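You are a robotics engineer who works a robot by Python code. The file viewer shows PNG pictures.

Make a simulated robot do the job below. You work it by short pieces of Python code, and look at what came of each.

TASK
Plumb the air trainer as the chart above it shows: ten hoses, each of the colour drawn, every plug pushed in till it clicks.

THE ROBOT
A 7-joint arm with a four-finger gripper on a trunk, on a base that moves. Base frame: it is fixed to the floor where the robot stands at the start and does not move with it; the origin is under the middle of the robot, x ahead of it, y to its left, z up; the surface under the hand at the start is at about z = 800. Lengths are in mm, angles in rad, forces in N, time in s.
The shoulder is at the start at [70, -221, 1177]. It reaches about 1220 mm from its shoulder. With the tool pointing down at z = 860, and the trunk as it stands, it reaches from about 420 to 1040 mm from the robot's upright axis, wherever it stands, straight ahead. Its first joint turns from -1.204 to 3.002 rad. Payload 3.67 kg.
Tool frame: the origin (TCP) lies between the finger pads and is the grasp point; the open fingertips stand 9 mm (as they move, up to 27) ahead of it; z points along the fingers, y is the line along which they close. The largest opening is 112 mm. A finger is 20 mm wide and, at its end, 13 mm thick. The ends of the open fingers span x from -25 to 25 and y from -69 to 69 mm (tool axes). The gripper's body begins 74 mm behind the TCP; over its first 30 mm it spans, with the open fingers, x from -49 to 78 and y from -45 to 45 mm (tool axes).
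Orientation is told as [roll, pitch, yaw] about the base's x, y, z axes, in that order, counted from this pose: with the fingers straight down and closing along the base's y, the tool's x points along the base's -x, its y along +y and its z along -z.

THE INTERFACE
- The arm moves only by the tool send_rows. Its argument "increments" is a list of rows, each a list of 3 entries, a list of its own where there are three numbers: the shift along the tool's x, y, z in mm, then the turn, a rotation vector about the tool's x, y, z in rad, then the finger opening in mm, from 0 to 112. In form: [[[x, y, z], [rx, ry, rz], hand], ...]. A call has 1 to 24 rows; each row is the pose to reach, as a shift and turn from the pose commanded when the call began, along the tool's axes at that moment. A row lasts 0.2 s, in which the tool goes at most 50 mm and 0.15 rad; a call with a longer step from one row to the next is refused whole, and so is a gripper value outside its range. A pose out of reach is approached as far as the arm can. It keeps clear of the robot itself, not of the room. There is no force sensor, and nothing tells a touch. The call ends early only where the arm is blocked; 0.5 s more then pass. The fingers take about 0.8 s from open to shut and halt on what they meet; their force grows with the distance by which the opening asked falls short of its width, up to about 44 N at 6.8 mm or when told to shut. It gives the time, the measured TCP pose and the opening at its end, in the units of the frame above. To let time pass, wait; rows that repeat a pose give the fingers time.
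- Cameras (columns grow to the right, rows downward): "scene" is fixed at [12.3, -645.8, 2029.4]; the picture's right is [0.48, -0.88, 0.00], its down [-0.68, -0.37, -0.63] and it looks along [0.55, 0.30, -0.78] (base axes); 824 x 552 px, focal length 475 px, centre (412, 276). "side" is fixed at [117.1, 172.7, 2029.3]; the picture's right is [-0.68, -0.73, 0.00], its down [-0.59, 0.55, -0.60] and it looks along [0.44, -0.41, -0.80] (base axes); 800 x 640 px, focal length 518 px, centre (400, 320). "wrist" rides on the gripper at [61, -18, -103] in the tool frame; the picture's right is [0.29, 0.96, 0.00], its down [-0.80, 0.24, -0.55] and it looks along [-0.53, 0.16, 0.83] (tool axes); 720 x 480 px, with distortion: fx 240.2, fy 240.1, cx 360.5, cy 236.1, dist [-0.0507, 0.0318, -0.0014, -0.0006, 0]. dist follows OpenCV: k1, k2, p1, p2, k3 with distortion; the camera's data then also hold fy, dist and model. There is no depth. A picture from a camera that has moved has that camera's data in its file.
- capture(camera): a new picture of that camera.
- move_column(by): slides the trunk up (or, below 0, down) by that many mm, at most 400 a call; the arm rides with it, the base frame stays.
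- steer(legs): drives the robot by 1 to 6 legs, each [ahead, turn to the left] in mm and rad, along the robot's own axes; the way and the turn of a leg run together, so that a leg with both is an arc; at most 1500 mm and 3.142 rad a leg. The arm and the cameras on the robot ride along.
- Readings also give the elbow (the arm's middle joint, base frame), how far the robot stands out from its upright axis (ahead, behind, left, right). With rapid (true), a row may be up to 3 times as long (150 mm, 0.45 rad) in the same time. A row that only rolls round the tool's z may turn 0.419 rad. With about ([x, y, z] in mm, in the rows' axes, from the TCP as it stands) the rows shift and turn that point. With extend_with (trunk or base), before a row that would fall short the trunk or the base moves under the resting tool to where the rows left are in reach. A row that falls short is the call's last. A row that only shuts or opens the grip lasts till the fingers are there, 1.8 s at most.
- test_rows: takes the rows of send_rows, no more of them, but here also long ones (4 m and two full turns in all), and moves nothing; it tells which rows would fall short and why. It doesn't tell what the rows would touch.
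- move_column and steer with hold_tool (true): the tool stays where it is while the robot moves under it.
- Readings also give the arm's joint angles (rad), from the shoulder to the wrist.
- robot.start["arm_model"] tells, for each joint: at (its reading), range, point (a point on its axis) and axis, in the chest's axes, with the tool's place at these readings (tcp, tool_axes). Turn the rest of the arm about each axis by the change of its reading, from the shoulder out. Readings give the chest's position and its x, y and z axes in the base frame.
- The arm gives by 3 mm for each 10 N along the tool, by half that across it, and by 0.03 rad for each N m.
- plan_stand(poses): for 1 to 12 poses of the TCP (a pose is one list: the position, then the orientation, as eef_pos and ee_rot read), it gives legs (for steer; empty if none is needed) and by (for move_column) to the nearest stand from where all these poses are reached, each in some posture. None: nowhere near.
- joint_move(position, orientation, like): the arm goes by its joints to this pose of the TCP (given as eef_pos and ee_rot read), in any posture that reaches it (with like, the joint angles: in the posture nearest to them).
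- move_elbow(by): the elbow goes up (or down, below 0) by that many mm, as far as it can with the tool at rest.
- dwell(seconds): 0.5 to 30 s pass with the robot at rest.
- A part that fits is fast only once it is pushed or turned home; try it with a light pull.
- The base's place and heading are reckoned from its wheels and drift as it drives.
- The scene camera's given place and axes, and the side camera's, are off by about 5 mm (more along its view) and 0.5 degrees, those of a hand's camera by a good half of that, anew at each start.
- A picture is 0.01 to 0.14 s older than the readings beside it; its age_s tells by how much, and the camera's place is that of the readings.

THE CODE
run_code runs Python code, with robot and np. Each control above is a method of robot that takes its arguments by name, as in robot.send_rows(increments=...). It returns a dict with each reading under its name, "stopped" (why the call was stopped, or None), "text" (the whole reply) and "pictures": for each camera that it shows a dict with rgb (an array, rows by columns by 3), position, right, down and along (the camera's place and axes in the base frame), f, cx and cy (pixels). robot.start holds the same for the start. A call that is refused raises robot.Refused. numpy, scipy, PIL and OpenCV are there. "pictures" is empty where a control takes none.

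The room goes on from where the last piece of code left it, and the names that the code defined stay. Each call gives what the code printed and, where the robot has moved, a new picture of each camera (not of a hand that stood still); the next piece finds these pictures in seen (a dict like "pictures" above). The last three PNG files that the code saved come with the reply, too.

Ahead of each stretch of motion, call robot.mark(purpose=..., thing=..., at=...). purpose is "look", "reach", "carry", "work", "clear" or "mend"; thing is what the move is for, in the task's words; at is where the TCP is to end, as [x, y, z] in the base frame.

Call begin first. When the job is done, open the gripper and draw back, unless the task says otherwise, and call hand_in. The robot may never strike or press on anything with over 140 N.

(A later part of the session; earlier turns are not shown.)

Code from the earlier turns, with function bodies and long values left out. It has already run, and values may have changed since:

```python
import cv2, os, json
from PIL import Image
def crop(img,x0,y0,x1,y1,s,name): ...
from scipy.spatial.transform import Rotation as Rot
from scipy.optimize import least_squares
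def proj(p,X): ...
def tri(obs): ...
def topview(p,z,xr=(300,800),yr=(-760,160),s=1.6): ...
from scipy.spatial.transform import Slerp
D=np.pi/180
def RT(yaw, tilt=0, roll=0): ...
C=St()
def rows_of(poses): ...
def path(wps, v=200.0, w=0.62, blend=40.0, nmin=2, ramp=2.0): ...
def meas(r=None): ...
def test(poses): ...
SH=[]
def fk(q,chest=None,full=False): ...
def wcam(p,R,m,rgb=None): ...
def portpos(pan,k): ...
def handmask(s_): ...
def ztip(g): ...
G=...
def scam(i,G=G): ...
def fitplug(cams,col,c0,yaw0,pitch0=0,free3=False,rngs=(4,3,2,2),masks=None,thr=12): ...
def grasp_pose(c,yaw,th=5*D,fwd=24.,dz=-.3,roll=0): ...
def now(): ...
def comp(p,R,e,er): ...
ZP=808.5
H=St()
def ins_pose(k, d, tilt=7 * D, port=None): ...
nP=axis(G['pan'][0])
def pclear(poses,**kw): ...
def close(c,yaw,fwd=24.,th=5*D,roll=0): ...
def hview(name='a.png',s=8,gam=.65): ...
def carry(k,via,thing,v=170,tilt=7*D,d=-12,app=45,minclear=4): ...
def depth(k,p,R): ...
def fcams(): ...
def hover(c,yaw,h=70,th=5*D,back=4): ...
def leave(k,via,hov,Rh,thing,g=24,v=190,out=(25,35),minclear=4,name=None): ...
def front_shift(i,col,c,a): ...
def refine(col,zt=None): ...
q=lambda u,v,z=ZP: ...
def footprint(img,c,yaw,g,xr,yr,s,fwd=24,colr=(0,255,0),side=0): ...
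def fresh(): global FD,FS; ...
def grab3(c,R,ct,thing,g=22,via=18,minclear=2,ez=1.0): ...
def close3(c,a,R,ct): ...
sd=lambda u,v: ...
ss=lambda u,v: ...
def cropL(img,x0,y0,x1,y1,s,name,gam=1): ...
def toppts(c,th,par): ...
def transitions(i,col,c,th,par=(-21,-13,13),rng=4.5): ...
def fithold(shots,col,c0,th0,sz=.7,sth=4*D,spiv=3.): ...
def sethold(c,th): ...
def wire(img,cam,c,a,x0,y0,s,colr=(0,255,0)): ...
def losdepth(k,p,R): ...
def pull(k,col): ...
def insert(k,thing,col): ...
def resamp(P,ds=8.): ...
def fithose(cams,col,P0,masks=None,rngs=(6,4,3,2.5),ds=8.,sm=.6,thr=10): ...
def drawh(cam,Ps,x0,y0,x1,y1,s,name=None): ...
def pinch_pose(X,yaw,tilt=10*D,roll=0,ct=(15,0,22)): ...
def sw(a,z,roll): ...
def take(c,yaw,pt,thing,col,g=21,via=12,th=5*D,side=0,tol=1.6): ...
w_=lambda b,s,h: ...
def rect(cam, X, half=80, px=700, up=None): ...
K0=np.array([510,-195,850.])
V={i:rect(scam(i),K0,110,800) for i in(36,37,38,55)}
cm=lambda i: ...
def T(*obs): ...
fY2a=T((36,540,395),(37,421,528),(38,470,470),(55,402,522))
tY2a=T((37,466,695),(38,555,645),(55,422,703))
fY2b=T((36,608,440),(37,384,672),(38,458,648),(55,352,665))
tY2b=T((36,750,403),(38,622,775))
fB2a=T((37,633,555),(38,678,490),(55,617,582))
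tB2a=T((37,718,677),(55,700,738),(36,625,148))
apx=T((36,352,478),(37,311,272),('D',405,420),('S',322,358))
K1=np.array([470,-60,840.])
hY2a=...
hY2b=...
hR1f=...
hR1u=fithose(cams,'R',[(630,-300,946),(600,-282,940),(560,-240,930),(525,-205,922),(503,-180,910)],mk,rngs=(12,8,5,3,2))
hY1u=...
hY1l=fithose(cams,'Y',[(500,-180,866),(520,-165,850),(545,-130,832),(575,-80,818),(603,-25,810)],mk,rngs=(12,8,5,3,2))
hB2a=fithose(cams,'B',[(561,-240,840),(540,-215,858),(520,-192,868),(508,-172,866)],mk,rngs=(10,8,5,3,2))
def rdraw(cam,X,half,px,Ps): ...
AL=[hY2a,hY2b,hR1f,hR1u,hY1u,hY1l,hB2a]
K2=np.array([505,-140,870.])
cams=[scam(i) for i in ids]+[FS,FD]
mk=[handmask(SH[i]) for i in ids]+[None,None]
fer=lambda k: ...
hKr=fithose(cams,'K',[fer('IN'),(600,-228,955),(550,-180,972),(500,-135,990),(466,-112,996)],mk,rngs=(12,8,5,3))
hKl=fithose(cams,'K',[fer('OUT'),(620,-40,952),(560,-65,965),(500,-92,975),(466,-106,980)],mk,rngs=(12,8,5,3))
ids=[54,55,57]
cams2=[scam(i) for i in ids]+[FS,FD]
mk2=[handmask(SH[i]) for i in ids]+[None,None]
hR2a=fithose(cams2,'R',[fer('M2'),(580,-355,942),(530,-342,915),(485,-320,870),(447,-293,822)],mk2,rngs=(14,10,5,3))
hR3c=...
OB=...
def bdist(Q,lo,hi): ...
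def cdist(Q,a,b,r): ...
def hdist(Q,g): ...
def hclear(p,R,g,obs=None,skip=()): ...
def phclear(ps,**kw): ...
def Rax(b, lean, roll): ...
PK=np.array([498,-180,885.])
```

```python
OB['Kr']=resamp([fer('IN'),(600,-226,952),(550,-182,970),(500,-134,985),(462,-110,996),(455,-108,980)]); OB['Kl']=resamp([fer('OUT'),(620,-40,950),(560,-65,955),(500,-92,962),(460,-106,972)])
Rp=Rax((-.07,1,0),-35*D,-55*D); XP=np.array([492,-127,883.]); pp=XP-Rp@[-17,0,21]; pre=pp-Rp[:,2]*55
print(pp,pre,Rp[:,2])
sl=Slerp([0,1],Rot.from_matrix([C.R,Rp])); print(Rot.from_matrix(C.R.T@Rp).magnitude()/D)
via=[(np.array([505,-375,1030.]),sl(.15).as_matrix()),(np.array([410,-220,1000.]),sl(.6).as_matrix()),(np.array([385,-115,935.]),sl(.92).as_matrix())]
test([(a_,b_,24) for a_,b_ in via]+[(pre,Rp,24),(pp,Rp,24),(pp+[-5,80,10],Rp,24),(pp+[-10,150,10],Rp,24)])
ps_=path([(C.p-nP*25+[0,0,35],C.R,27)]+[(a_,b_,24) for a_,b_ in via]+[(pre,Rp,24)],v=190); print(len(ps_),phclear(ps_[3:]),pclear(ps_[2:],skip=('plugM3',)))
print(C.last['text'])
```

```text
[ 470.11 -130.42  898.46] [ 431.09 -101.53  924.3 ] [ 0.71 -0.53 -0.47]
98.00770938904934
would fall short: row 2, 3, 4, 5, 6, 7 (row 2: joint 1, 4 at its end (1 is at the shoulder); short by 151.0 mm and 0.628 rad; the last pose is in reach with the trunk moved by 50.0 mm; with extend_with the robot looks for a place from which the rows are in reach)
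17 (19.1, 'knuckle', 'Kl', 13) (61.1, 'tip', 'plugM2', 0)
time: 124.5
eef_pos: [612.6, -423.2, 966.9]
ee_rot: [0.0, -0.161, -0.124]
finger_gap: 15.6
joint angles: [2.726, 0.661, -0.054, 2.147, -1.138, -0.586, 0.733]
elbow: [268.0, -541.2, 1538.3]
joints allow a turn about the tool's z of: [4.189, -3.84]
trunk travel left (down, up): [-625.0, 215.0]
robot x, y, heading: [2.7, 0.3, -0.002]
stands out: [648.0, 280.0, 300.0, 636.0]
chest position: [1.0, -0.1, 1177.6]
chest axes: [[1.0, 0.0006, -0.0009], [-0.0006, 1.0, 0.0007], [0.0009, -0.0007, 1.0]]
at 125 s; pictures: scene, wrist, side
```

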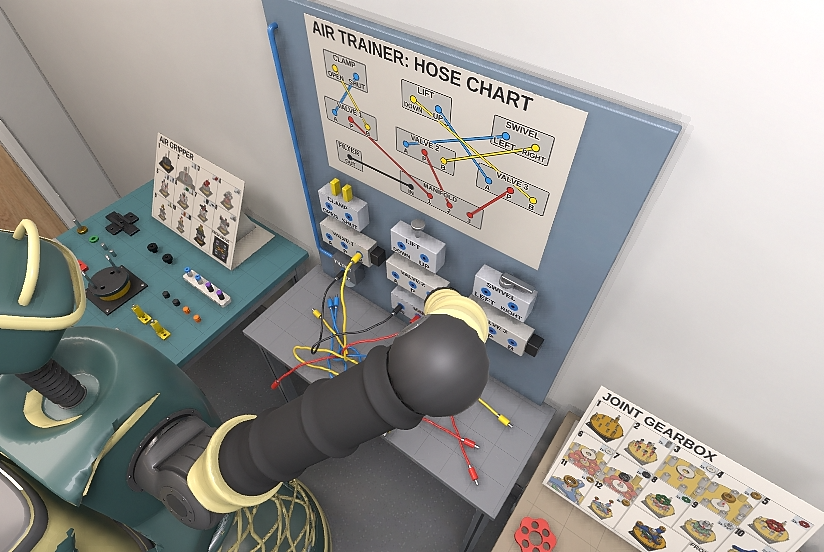

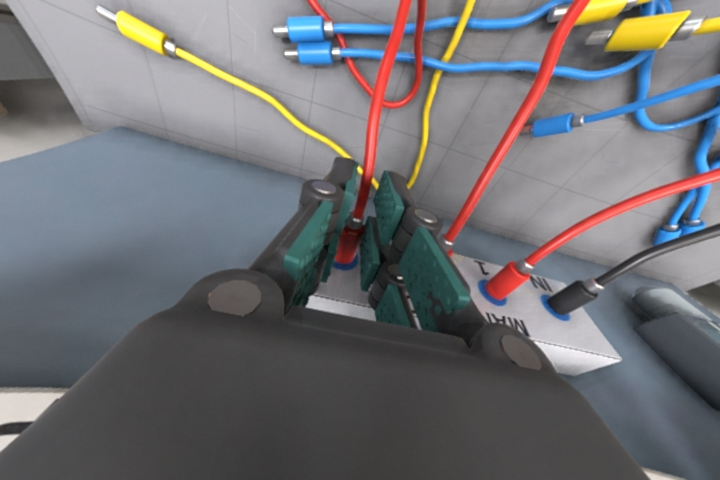

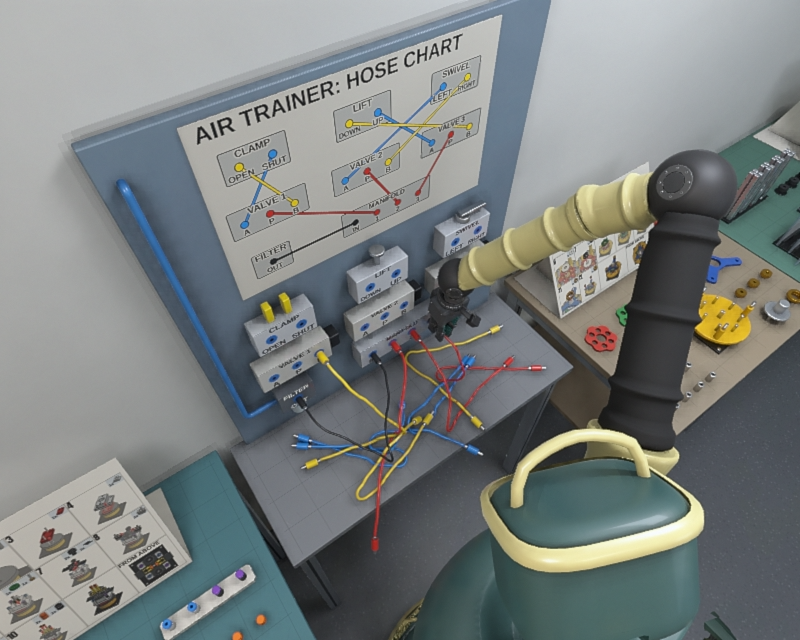

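```python
AM=robot.start['arm_model']; QL=np.array(AM['range']); CH=(np.array(C.last['chest position']),C.last['chest axes'])
def ik(p,R,q0,dz=0,m=.05):
    ch=(CH[0]+[0,0,dz],CH[1])
    def f(q):
        pf,Rf=fk(q,ch); return np.r_[(pf-p)/1.,Rot.from_matrix(Rf@R.T).as_rotvec()*300,(q-q0)*.3]
    s=least_squares(f,np.clip(q0,QL[:,0]+m+1e-3,QL[:,1]-m-1e-3),bounds=(QL[:,0]+m,QL[:,1]-m),max_nfev=60); return s.x,np.linalg.norm(s.fun[:6])
def iktrack(poses,dz=0,q0=None):
    q=np.array(C.last['joint angles']) if q0 is None else q0; out=[]
    for p,R in poses:
        q,e=ik(p,R,q,dz); out.append((q,e))
    return out
for lean,roll in((-35,-55),(-25,-45)):
  Rp=Rax((-.07,1,0),lean*D,roll*D); pp=XP-Rp@[-17,0,21]; pre=pp-Rp[:,2]*55; sl=Slerp([0,1],Rot.from_matrix([C.R,Rp]))
  via=[(np.array([505,-375,1030.]),sl(.15).as_matrix()),(np.array([410,-220,1000.]),sl(.6).as_matrix()),(np.array([385,-115,935.]),sl(.92).as_matrix())]
  for dz in(100,150,200):
    print(lean,roll,dz)
    for q_,e_ in iktrack([(C.p,C.R)]+via+[(pre,Rp),(pp,Rp),(pp+[-5,80,10],Rp),(pp+[-10,150,10],Rp)],dz): print('   ',q_,round(e_,1))
```

```text
-35 -55 100
    [ 2.51  0.58 -0.1   2.14 -1.32 -0.35  0.93] 0.0
    [ 2.71  0.54 -0.09  2.45 -1.78 -0.54  1.28] 0.0
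    [ 2.42 -0.35  0.32  2.46 -1.67 -0.71  1.57] 94.0
    [ 1.93 -0.35  0.61  2.46 -1.81 -1.62  1.62] 34.4
    [ 1.97 -0.35  0.55  2.46 -1.94 -1.62  1.5 ] 4.0
    [ 1.95 -0.31  0.43  2.43 -2.06 -1.56  1.48] 0.0
    [ 1.96 -0.35  0.6   2.34 -1.92 -1.61  1.38] 0.0
    [ 1.9  -0.35  0.73  2.24 -1.85 -1.72  1.29] 0.0
-35 -55 150
    [ 2.41  0.66 -0.03  2.11 -1.57 -0.38  1.13] 0.0
    [ 2.59  0.66 -0.02  2.44 -1.96 -0.65  1.4 ] 0.0
    [ 2.25 -0.35  0.29  2.46 -1.88 -0.82  1.81] 76.8
    [ 1.83 -0.35  0.53  2.46 -1.93 -1.64  1.69] 7.5
    [ 1.84 -0.35  0.49  2.4  -2.   -1.66  1.53] 0.0
    [ 1.82 -0.31  0.38  2.35 -2.1  -1.6   1.5 ] 0.0
    [ 1.83 -0.35  0.54  2.28 -1.97 -1.65  1.4 ] 0.0
    [ 1.78 -0.35  0.66  2.18 -1.92 -1.75  1.3 ] 0.0
-35 -55 200
    [ 2.29  0.78  0.08  2.08 -1.76 -0.47  1.24] 0.0
    [ 2.44  0.78  0.06  2.41 -2.09 -0.75  1.45] 0.0
    [ 2.1  -0.35  0.25  2.46 -2.05 -0.92  2.  ] 54.0
    [ 1.72 -0.35  0.46  2.4  -2.   -1.66  1.71] 0.0
    [ 1.72 -0.35  0.43  2.32 -2.05 -1.68  1.54] 0.0
    [ 1.71 -0.31  0.33  2.27 -2.14 -1.62  1.5 ] 0.0
    [ 1.72 -0.35  0.48  2.2  -2.02 -1.67  1.41] 0.0
    [ 1.66 -0.35  0.61  2.1  -1.98 -1.77  1.3 ] 0.0
-25 -45 100
    [ 2.51  0.58 -0.1   2.14 -1.32 -0.35  0.93] 0.0
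    [ 2.72  0.55 -0.11  2.45 -1.75 -0.5   1.22] 0.0
    [ 2.48 -0.35  0.23  2.46 -1.76 -0.46  1.45] 105.0
    [ 2.03 -0.35  0.6   2.46 -1.91 -1.37  1.47] 65.5
    [ 2.11 -0.35  0.51  2.46 -2.04 -1.3   1.35] 44.3
    [ 2.08 -0.35  0.36  2.46 -2.23 -1.25  1.44] 15.8
    [ 2.11 -0.35  0.56  2.43 -2.07 -1.3   1.33] 0.0
    [ 2.06 -0.35  0.7   2.34 -1.95 -1.39  1.22] 0.0
-25 -45 150
    [ 2.41  0.66 -0.03  2.11 -1.57 -0.38  1.13] 0.0
    [ 2.6   0.67 -0.04  2.43 -1.95 -0.61  1.35] 0.0
    [ 2.31 -0.35  0.22  2.46 -2.04 -0.6   1.77] 89.9
    [ 1.9  -0.35  0.51  2.46 -2.05 -1.44  1.57] 39.5
    [ 1.98 -0.35  0.44  2.46 -2.16 -1.38  1.45] 18.7
    [ 1.94 -0.31  0.33  2.43 -2.31 -1.35  1.46] 0.0
    [ 1.97 -0.35  0.5   2.37 -2.13 -1.36  1.35] 0.0
    [ 1.93 -0.35  0.64  2.28 -2.02 -1.45  1.24] 0.0
-25 -45 200
    [ 2.29  0.78  0.08  2.08 -1.76 -0.47  1.24] 0.0
    [ 2.46  0.8   0.04  2.4  -2.08 -0.72  1.4 ] 0.0
    [ 2.15 -0.35  0.18  2.46 -2.24 -0.74  2.  ] 68.6
    [ 1.8  -0.35  0.43  2.46 -2.18 -1.47  1.65] 9.5
    [ 1.87 -0.35  0.37  2.44 -2.25 -1.42  1.5 ] 0.0
    [ 1.83 -0.32  0.28  2.35 -2.34 -1.37  1.48] 0.0
    [ 1.84 -0.35  0.45  2.29 -2.18 -1.4   1.37] 0.0
    [ 1.8  -0.35  0.58  2.21 -2.09 -1.48  1.25] 0.0
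at 125 s; pictures: none, as the robot has not moved
```

```python
def ik(p,R,q0,dz=0,m=.05):
    ch=(CH[0]+(np.array([0,0,dz]) if np.isscalar(dz) else np.array(dz)),CH[1])
    def f(q):
        pf,Rf=fk(q,ch); return np.r_[(pf-p)/1.,Rot.from_matrix(Rf@R.T).as_rotvec()*300,(q-q0)*.3]
    s=least_squares(f,np.clip(q0,QL[:,0]+m+1e-3,QL[:,1]-m-1e-3),bounds=(QL[:,0]+m,QL[:,1]-m),max_nfev=60); return s.x,np.linalg.norm(s.fun[:6])
Rp=Rax((-.07,1,0),-35*D,-55*D); pp=XP-Rp@[-17,0,21]; pre=pp-Rp[:,2]*55; sl=Slerp([0,1],Rot.from_matrix([C.R,Rp]))
via=[(np.array([410,-420,1005.]),C.R),(np.array([400,-220,980.]),sl(.6).as_matrix()),(np.array([390,-115,935.]),sl(.92).as_matrix())]
for dx in(-180,-240):
    print(dx)
    for q_,e_ in iktrack(via+[(pre,Rp),(pp,Rp),(pp+[-5,80,10],Rp),(pp+[-10,150,10],Rp),ins_pose('1P',13),ins_pose('OPEN',13),ins_pose('RIGHT',13),grasp_pose(np.array([572,-622,ZP]),-100*D),grasp_pose(np.array([682,11,ZP]),35*D)],(dx,0,0)): print('   ',q_,round(e_,1))
crop(FD['rgb'],560,400,800,640,4,'a.png'); crop(FS['rgb'],0,330,400,552,3,'b.png')
```

```text
-180
    [ 2.83  0.66 -0.08  2.19 -1.1  -0.63  0.7 ] 0.0
    [ 2.56  0.1   0.34  2.41 -1.79 -0.9   1.21] 0.0
    [ 2.4  -0.24  0.49  2.39 -1.9  -1.17  1.21] 0.0
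    [ 2.36 -0.3   0.44  2.31 -1.96 -1.17  1.12] 0.0
    [ 2.29 -0.27  0.34  2.24 -2.05 -1.15  1.12] 0.0
    [ 2.31 -0.34  0.47  2.17 -1.89 -1.18  1.03] 0.0
    [ 2.28 -0.35  0.59  2.08 -1.79 -1.27  0.95] 0.0
    [ 2.28  0.29  0.74  1.52 -0.9  -1.08  0.94] 0.0
    [ 2.35  0.24  0.82  1.38 -0.81 -1.27  0.89] 0.0
    [ 2.59  0.9   0.52  1.46 -1.04 -1.4   0.36] 0.0
    [ 2.21  0.71  0.08  1.49 -0.85 -0.77  1.85] 0.0
    [ 1.91  0.23  0.76  1.47 -1.11 -0.85  0.35] 0.0
-240
    [ 2.72  0.67  0.02  2.06 -1.05 -0.68  0.67] 0.0
    [ 2.52  0.12  0.33  2.28 -1.75 -0.88  1.09] 0.0
    [ 2.35 -0.14  0.47  2.27 -1.94 -1.2   1.07] 0.0
    [ 2.31 -0.2   0.43  2.19 -2.   -1.2   0.99] 0.0
    [ 2.24 -0.17  0.35  2.12 -2.07 -1.17  0.98] 0.0
    [ 2.25 -0.24  0.46  2.06 -1.93 -1.2   0.91] 0.0
    [ 2.24 -0.31  0.55  1.97 -1.82 -1.25  0.85] 0.0
    [ 2.21  0.23  0.72  1.33 -0.84 -1.12  0.83] 0.0
    [ 2.28  0.17  0.79  1.18 -0.77 -1.31  0.78] 0.0
    [ 2.49  0.78  0.5   1.28 -0.93 -1.36  0.26] 0.0
    [ 2.1   0.6   0.07  1.31 -0.63 -0.8   1.7 ] 0.0
    [ 1.87  0.16  0.72  1.27 -0.96 -0.88  0.18] 0.0
at 125 s; pictures: a.png, b.png
```

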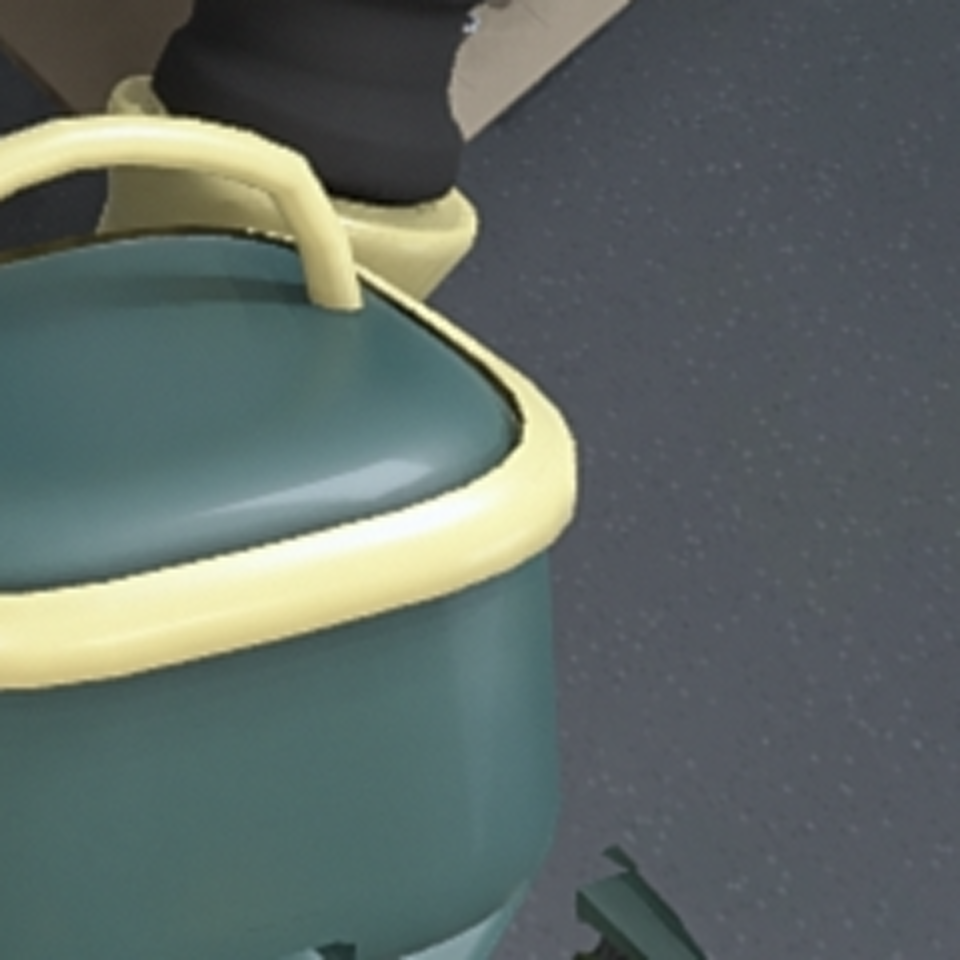

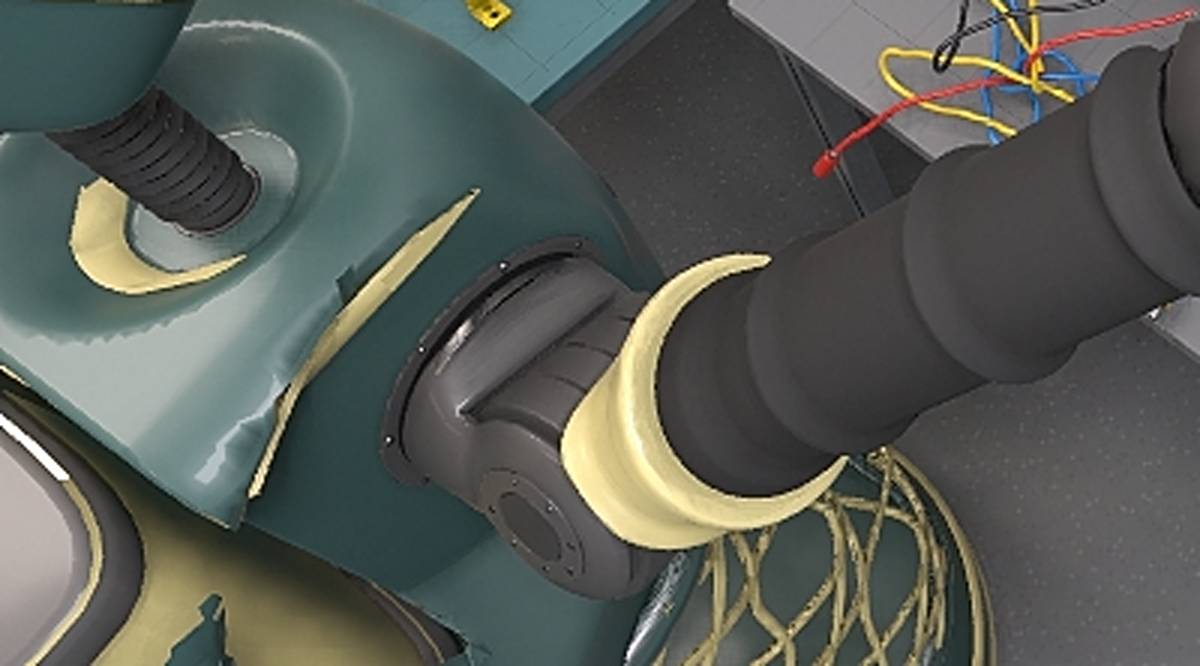

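```python
import copy
TC=dict(yaw=0.,t=np.zeros(3))
def fixr(r,T=None):
    T=T or TC; Rz=Rot.from_euler('z',T['yaw']).as_matrix(); f=lambda x: Rz@np.array(x,float)+T['t']; r=dict(r)
    for k in('eef_pos','chest position','elbow'):
        if k in r: r[k]=list(np.round(f(r[k]),2))
    if 'ee_rot' in r: r['ee_rot']=[r['ee_rot'][0],r['ee_rot'][1],r['ee_rot'][2]+T['yaw']]
    if 'chest axes' in r: r['chest axes']=[list(Rz@np.array(a_)) for a_ in r['chest axes']]
    if r.get('pictures') and 'wrist' in r['pictures']:
        w=dict(r['pictures']['wrist']); w['position']=f(w['position'])
        for k in('right','down','along'): w[k]=Rz@np.array(w[k])
        r['pictures']=dict(r['pictures'],wrist=w)
    return r
def run(poses,quiet=False,**kw):
    while poses:
        ch,poses=poses[:24],poses[24:]
        r=fixr(robot.send_rows(increments=rows_of(ch),**kw)); C.last=r
        C.p,C.R,C.g=ch[-1][0].copy(),ch[-1][1].copy(),ch[-1][2]
        p,R=meas(r); e=p-C.p; er=Rot.from_matrix(R@C.R.T).as_rotvec()
        if not quiet or r['stopped']: print('t',r['time'],'pos',p,'err',e,'rot err deg',er/D,'gap',r['finger_gap'],'stopped',r['stopped'],'q',r['joint angles'],'elbow',np.round(r['elbow']))
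        if r['stopped'] or np.linalg.norm(e)>15:
            print(r['text']); raise RuntimeError('stopped')
    return r
def shot():
    r=fixr(robot.capture(camera='wrist')); p=r['pictures']['wrist']; SH.append(dict(pic=p,r={k:v for k,v in r.items() if k!='pictures'},cp=C.p.copy(),cR=C.R.copy(),g=C.g,last={k:v for k,v in C.last.items() if k!='pictures'})); return p
print(SH[-1]['r'].keys())
p,R=comp(*ins_pose('M3',H.home,H.tilt),H.e,H.er)
robot.mark(purpose='clear',thing='plug in MANIFOLD 3',at=(p-nP*30+[0,0,50]).tolist())
run([(p,R,16),(p,R,27)],quiet=True)
run(path([(p-nP*12+[0,0,25],R,27),(p-nP*30+[0,0,50],R,27)],v=120),quiet=True)
b0=np.array(C.last['robot x, y, heading']); e0=meas()[0]-C.p
robot.mark(purpose='reach',thing='yellow hose in the knot',at=pp.tolist())
r=fixr(robot.steer(legs=[[-200,0]])); C.last=r; print(r['text']); b1=np.array(r['robot x, y, heading'])
Rz=Rot.from_euler('z',b1[2]-b0[2]).as_matrix(); C.p=Rz@(C.p-np.r_[b0[:2],0])+np.r_[b1[:2],0]; C.R=Rz@C.R
print(e0,meas()[0]-C.p); shot()
```

```text
dict_keys(['stopped', 'text', 'taken'])
time: 128.3
eef_pos: [372.7, -423.7, 1017.5]
ee_rot: [0.001, -0.164, -0.13]
finger_gap: 27.4
joint angles: [2.873, 0.679, -0.08, 2.206, -1.094, -0.667, 0.7]
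elbow: [0.8, -552.9, 1559.0]
trunk travel left (down, up): [-626.0, 214.0]
robot x, y, heading: [-205.0, 1.5, 0.0]
stands out: [620.0, 280.0, 300.0, 644.0]
chest position: [-207.3, -1.1, 1178.3]
chest axes: [[1.0, -0.0051, -0.0018], [0.0051, 1.0, 0.0005], [0.0018, -0.0006, 1.0]]
[ 1.11 -0.39  0.69] [-2.63 -6.15 -0.01]
at 128 s; pictures: scene, wrist, side
```

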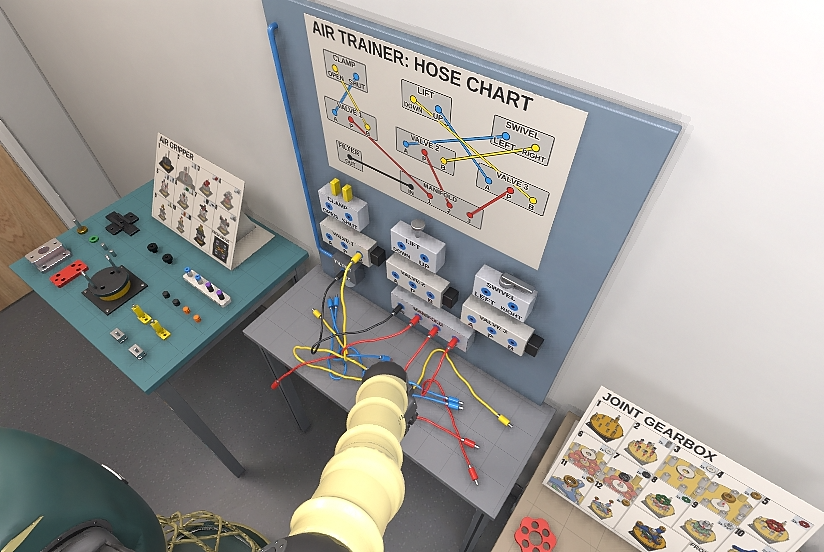

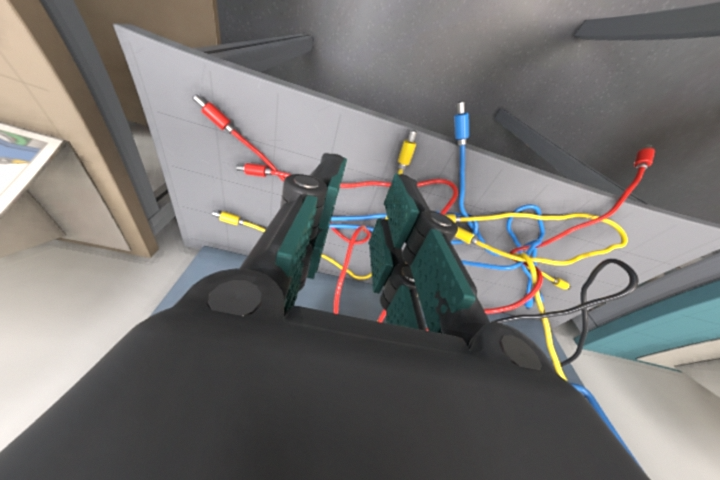

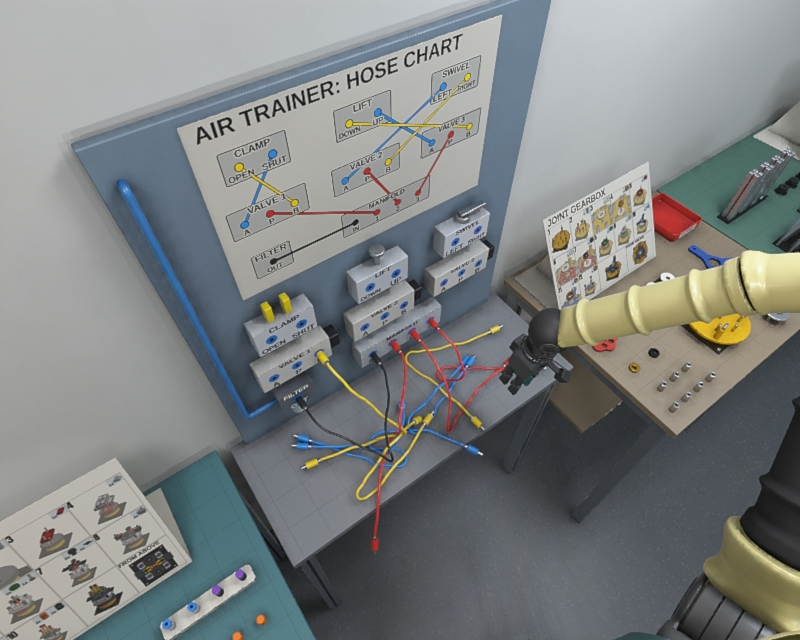

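```python
p,R=now(); C.p=p-np.array([.3,0,.5]); C.R=R.copy(); fresh(); iB=len(SH)-1; cam=scam(iB); M=handmask(SH[iB])
REF={}
for nm,col,c0,y0,ids,p0 in(('R3r','R',(409,-609,ZP),-133,[54],0),('R2l','R',(474,-566,810),-86,[51,52,53],-6),('Y3a','Y',(572,-620,ZP),-100,[51,55,57],0),('Y3b','Y',(414,-364,ZP),178,[],0)):
    cs=[scam(i) for i in ids]+[FS,FD]; ms=[handmask(SH[i]) for i in ids]+[None,None]
    a_=fitplug(cs,col,np.array(c0,float),y0*D,p0*D,masks=ms); b_=fitplug([cam],col,a_[0],a_[1],p0*D,masks=[M],rngs=(5,3,2)); REF[nm]=a_; print(nm,b_[0]-a_[0])
Image.fromarray(topview(cam,805,(330,720),(-720,80),2.0)).save('a.png')
```

```text
plug [ 411.09 -604.76  808.5 ] yaw -131.2 pitch -0.0 n [24, 26, 0] rms 0.32
plug [ 408.59 -607.02  808.5 ] yaw -130.9 pitch -0.0 n [26] rms 0.19
R3r [-2.5  -2.25  0.  ]
plug [ 473.76 -563.35  809.99] yaw -84.7 pitch -6.0 n [25, 25, 25, 26, 16] rms 0.77
plug [ 472.61 -567.41  809.99] yaw -83.9 pitch -6.0 n [26] rms 0.45
R2l [-1.15 -4.06 -0.  ]
plug [ 573.83 -620.66  807.32] yaw -104.0 pitch 0.0 n [22, 25, 24, 26, 26] rms 1.02
plug [ 573.2  -624.51  807.32] yaw -99.7 pitch -0.0 n [13] rms 0.19
Y3a [-0.64 -3.85  0.  ]
plug [ 413.56 -363.81  808.5 ] yaw 175.6 pitch -0.0 n [0, 26] rms 0.38
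plug [ 412.44 -366.96  808.5 ] yaw 178.2 pitch -0.0 n [26] rms 0.33
Y3b [-1.12 -3.15 -0.  ]
at 128 s; pictures: a.png
```

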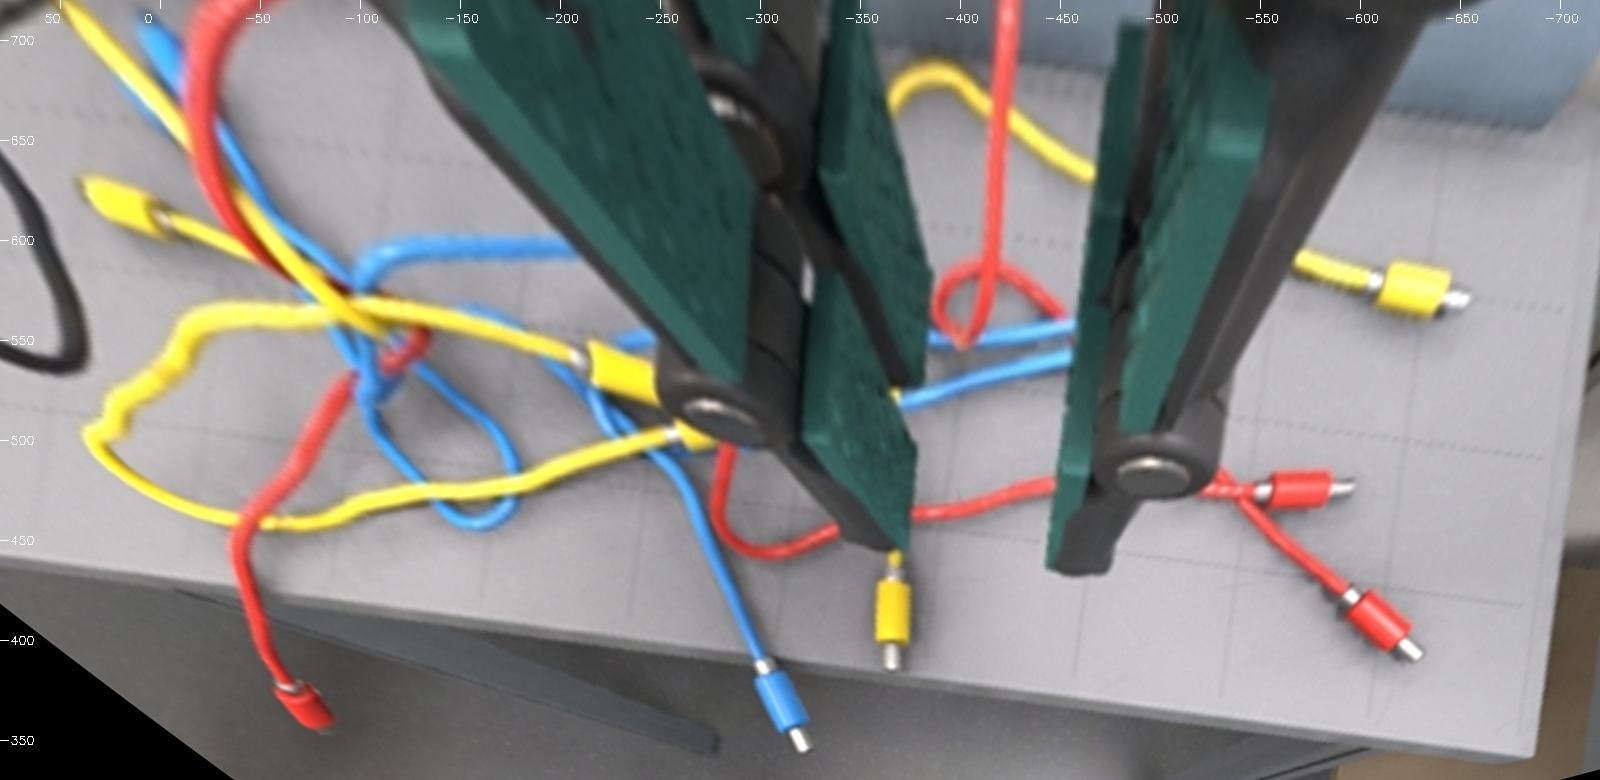

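```python
def setTC(dyaw,about,shift,since):
    # further correction: turn by dyaw about a point, then shift; applied to C and to the shots from 'since' on
    Rz=Rot.from_euler('z',dyaw).as_matrix(); a_=np.r_[about[:2],0]; T=dict(yaw=dyaw,t=a_-Rz@a_+np.r_[shift[:2],0])
    TC['t']=Rz@TC['t']+T['t']; TC['yaw']+=dyaw; C.last=fixr(C.last,T); C.p=Rz@C.p+T['t']; C.R=Rz@C.R
    for s_ in SH[since:]:
        s_['last']=fixr(s_['last'],T); s_['pic']=fixr(dict(pictures=dict(wrist=s_['pic'])),T)['pictures']['wrist']; s_['cp']=Rz@s_['cp']+T['t']; s_['cR']=Rz@s_['cR']
setTC(.004,(-207,0),(-.7,.6),iB); cam=scam(iB)
CH=(np.array(C.last['chest position']),C.last['chest axes'])
ids=[36,37,iB]; cams=[scam(i) for i in ids]+[FS,FD]; mk=[handmask(SH[i]) for i in ids]+[None,None]
ktip=tri([(cam,(636,283)),(FS,(316,351)),(FD,(391,460))]); print(ktip)
print(tri([(cam,(645,156)),(FS,(275,385)),(FD,(375,545))]))
Rp=Rax((-.07,1,0),-35*D,-55*D); pp=XP-Rp@[-17,0,21]; pre=pp-Rp[:,2]*55; sl=Slerp([0,1],Rot.from_matrix([C.R,Rp]))
ps_=path([(np.array([372,-230,975.]),sl(.55).as_matrix(),24),(np.array([385,-115,932.]),sl(.92).as_matrix(),24),(pre,Rp,24)],v=190); print(len(ps_),phclear(ps_),pclear(ps_)); test(ps_+[(pp,Rp,24),(pp+[-5,80,10],Rp,24),(pp+[-10,150,10],Rp,24)])
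```

```text
(array([ 454.12, -111.3 ,  933.55]), [np.float64(7.712653315622221), np.float64(11.301987638849711), np.float64(8.925222718486733)])
(array([382.53,  12.48, 732.31]), [np.float64(1.181168452099844), np.float64(1.9836561409275268), np.float64(0.962466654086229)])
16 (19.1, 'knuckle', 'Kl', 15) (201.8, 'tip', 'plugOUT', 15)
every row is in reach
at 128 s; pictures: scene, wrist, side
```

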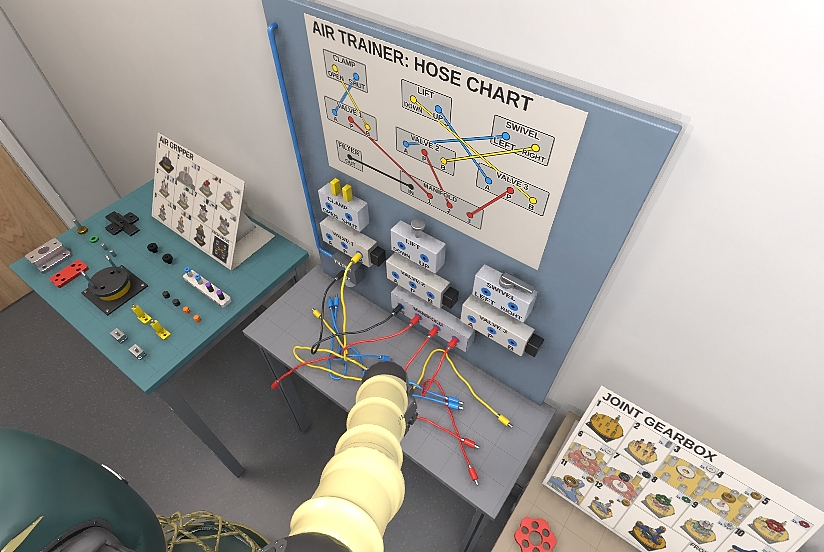

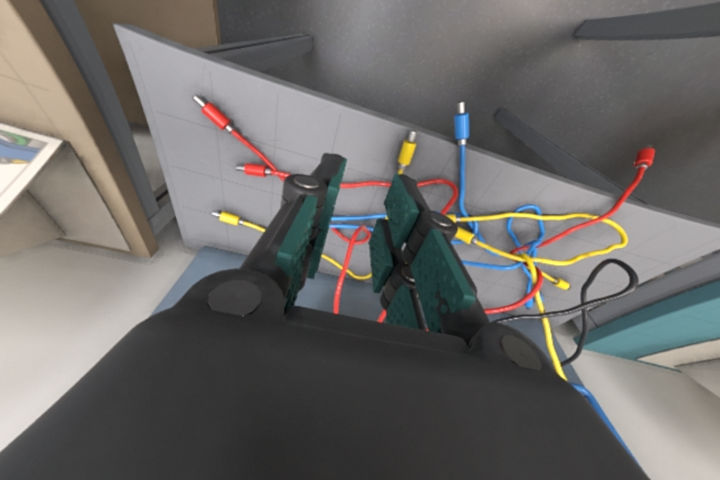

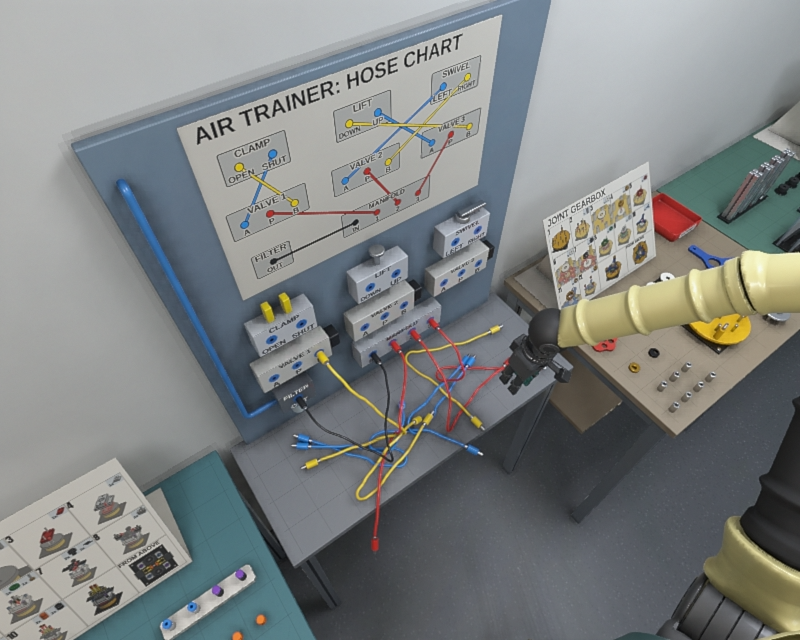

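```python
fresh(); ids=[36,37,iB]; cams=[scam(i) for i in ids]+[FS,FD]; mk=[handmask(SH[i]) for i in ids]+[None,None]
hK=fithose(cams,'K',[fer('IN'),(600,-226,943),(560,-192,945),(510,-143,955),(475,-118,958),(453,-112,940),(468,-110,920),(500,-100,918),(530,-85,921),(600,-45,935),fer('OUT')],mk,rngs=(12,10,8,5,3),sm=.8,thr=8)
print(np.round(hK[::2]).astype(int).tolist())
K3=np.array([520,-130,930.])
Image.fromarray(np.vstack([np.hstack([rdraw(c_,K3,150,700,[hK]) for c_ in cs]) for cs in((cams[0],cams[2]),(FS,FD))])).save('a.png')
```

```text
hose K N 63 seen [39, 19, 43, 61, 62] len 510
[[646, -240, 946], [629, -241, 946], [614, -235, 944], [601, -225, 943], [587, -216, 942], [574, -207, 940], [562, -197, 939], [551, -185, 941], [541, -172, 942], [531, -159, 944], [519, -148, 946], [506, -138, 945], [495, -129, 944], [483, -122, 945], [470, -116, 945], [457, -111, 940], [451, -108, 925], [458, -107, 908], [475, -104, 902], [495, -97, 903], [512, -91, 904], [526, -84, 907], [539, -76, 912], [552, -69, 919], [566, -62, 927], [579, -54, 931], [594, -47, 932], [608, -40, 936], [623, -37, 942], [639, -36, 946], [655, -37, 946], [670, -43, 945]]
at 128 s; pictures: a.png
```

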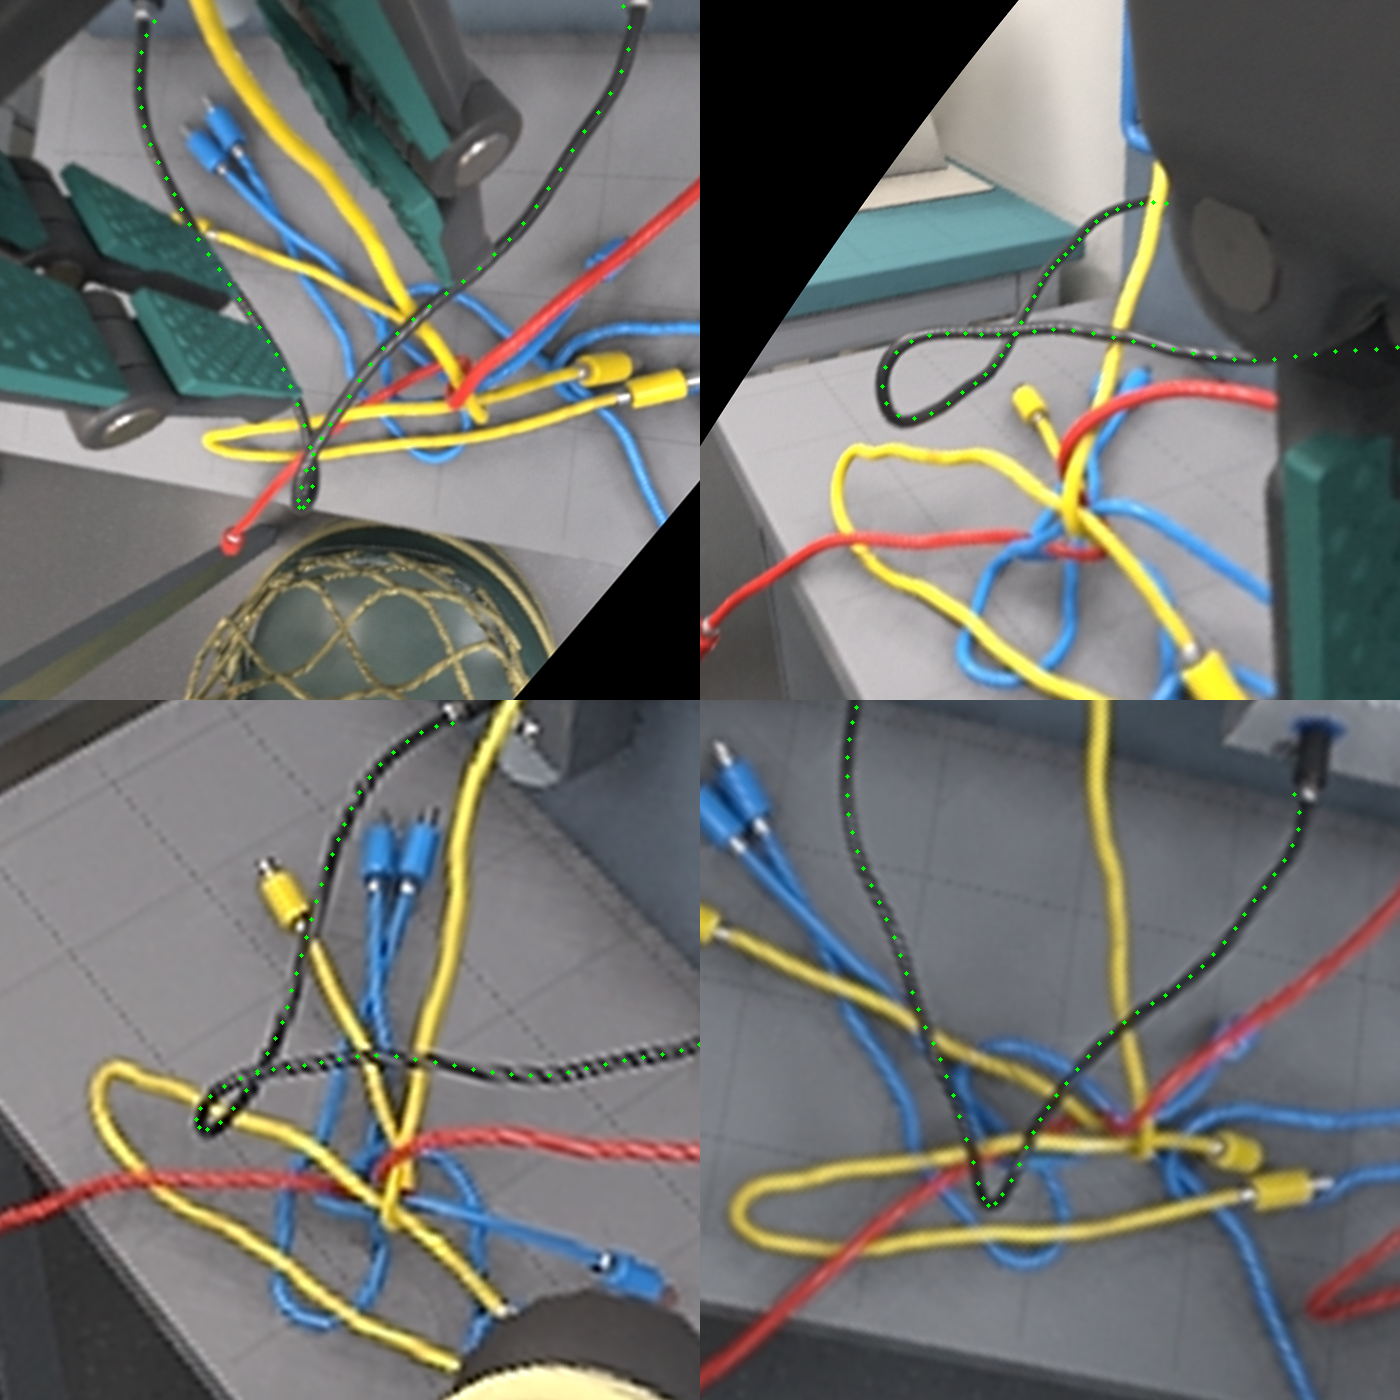

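```python
OB.pop('Kr');OB.pop('Kl');OB['K']=hK
Image.fromarray(np.hstack([rect(scam(i),np.array([505,-170,865.]),65,800)[0] for i in(iB,37)])).save('a.png')
for X in([493,-145,885],[492,-130,883],[484,-75,865]):
  for lean in(15,0,-20,-40):
    for roll in(-60,-80,-95):
        R=Rax((-.07,1,0 if X[1]<-100 else -.3),lean*D,roll*D); p=np.array(X)-R@[-17,0,21]; cam=wcam(p,R,G['m'],SH[-1]['pic']['rgb']); cam2=wcam(p+[0,75,10],R,G['m'],SH[-1]['pic']['rgb'])
        print(X,lean,roll,hclear(p,R,16),hclear(p+[0,75,10],R,6),np.round(proj(cam2,PK)))
```

```text
[493, -145, 885] 15 -60 (-8.2, 'tip', 'R1u') (-9.8, 'prox', 'K') [472.   4.]
[493, -145, 885] 15 -80 (-8.9, 'tip', 'Y1l') (-7.8, 'tip', 'K') [476.   5.]
[493, -145, 885] 15 -95 (-8.4, 'tip', 'R1d') (-12.4, 'knuckle', 'K') [476.   5.]
[493, -145, 885] 0 -60 (-7.4, 'tip', 'Y1u') (-7.3, 'knuckle', 'K') [448.  14.]
[493, -145, 885] 0 -80 (-5.7, 'tip', 'R1d') (-10.7, 'knuckle', 'K') [451.  12.]
[493, -145, 885] 0 -95 (-5.6, 'tip', 'Y1l') (-10.5, 'knuckle', 'K') [452.   9.]
[493, -145, 885] -20 -60 (-5.0, 'tip', 'Y1u') (-3.9, 'tip', 'K') [420.  48.]
[493, -145, 885] -20 -80 (-2.6, 'tip', 'Y1u') (-5.4, 'tip', 'K') [423.  45.]
[493, -145, 885] -20 -95 (2.6, 'tip', 'Y1u') (-7.9, 'tip', 'K') [424.  42.]
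[493, -145, 885] -40 -60 (-14.4, 'prox', 'K') (-2.8, 'tip', 'K') [399.  87.]
[493, -145, 885] -40 -80 (-6.6, 'prox', 'K') (-2.8, 'tip', 'K') [401.  84.]
[493, -145, 885] -40 -95 (0.1, 'knuckle', 'K') (-1.6, 'tip', 'K') [402.  81.]
[492, -130, 883] 15 -60 (-5.4, 'tip', 'R1d') (-10.5, 'prox', 'K') [510. -93.]
[492, -130, 883] 15 -80 (-4.4, 'tip', 'R1d') (-7.7, 'knuckle', 'K') [515. -96.]
[492, -130, 883] 15 -95 (-3.3, 'tip', 'R1d') (-6.7, 'knuckle', 'K') [ 516. -100.]
[492, -130, 883] 0 -60 (-4.3, 'tip', 'R1d') (-4.6, 'tip', 'K') [466. -47.]
[492, -130, 883] 0 -80 (-3.7, 'tip', 'R1d') (-2.4, 'tip', 'K') [470. -52.]
[492, -130, 883] 0 -95 (-1.3, 'tip', 'R1d') (-2.4, 'tip', 'K') [471. -56.]
[492, -130, 883] -20 -60 (-8.4, 'prox', 'K') (1.9, 'tip', 'K') [427.  15.]
[492, -130, 883] -20 -80 (-1.7, 'knuckle', 'K') (1.3, 'tip', 'K') [430.  11.]
[492, -130, 883] -20 -95 (2.6, 'knuckle', 'K') (1.4, 'tip', 'K') [430.   8.]
[492, -130, 883] -40 -60 (-5.5, 'prox', 'K') (9.4, 'tip', 'K') [402.  67.]
[492, -130, 883] -40 -80 (-14.3, 'knuckle', 'K') (9.5, 'tip', 'K') [403.  64.]
[492, -130, 883] -40 -95 (-5.9, 'knuckle', 'K') (10.0, 'tip', 'K') [403.  61.]
[484, -75, 865] 15 -60 (-10.8, 'prox', 'K') (41.4, 'cam', 'K') [ 2455. -2987.]
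[484, -75, 865] 15 -80 (-8.5, 'knuckle', 'K') (38.8, 'prox', 'R1f') [ 5393. -6425.]
[484, -75, 865] 15 -95 (-1.5, 'knuckle', 'K') (24.0, 'prox', 'R1f') [ 13656. -16035.]
[484, -75, 865] 0 -60 (-5.6, 'knuckle', 'K') (46.7, 'tip', 'Y2b') [ 677. -354.]
[484, -75, 865] 0 -80 (-3.9, 'knuckle', 'K') (39.9, 'knuckle', 'Y2b') [ 822. -522.]
[484, -75, 865] 0 -95 (2.6, 'knuckle', 'K') (24.7, 'prox', 'R1f') [1030. -803.]
[484, -75, 865] -20 -60 (-1.9, 'tip', 'K') (46.7, 'tip', 'Y2b') [488. -48.]
[484, -75, 865] -20 -80 (1.2, 'tip', 'K') (40.4, 'knuckle', 'Y2b') [516. -72.]
[484, -75, 865] -20 -95 (2.5, 'knuckle', 'R1f') (28.6, 'prox', 'R1f') [ 538. -103.]
[484, -75, 865] -40 -60 (-1.2, 'tip', 'K') (46.5, 'tip', 'Y2b') [435.  47.]
[484, -75, 865] -40 -80 (2.7, 'tip', 'K') (41.5, 'knuckle', 'Y2b') [450.  34.]
[484, -75, 865] -40 -95 (-5.1, 'prox', 'R1f') (32.1, 'knuckle', 'Y2b') [459.  20.]
at 128 s; pictures: a.png
```

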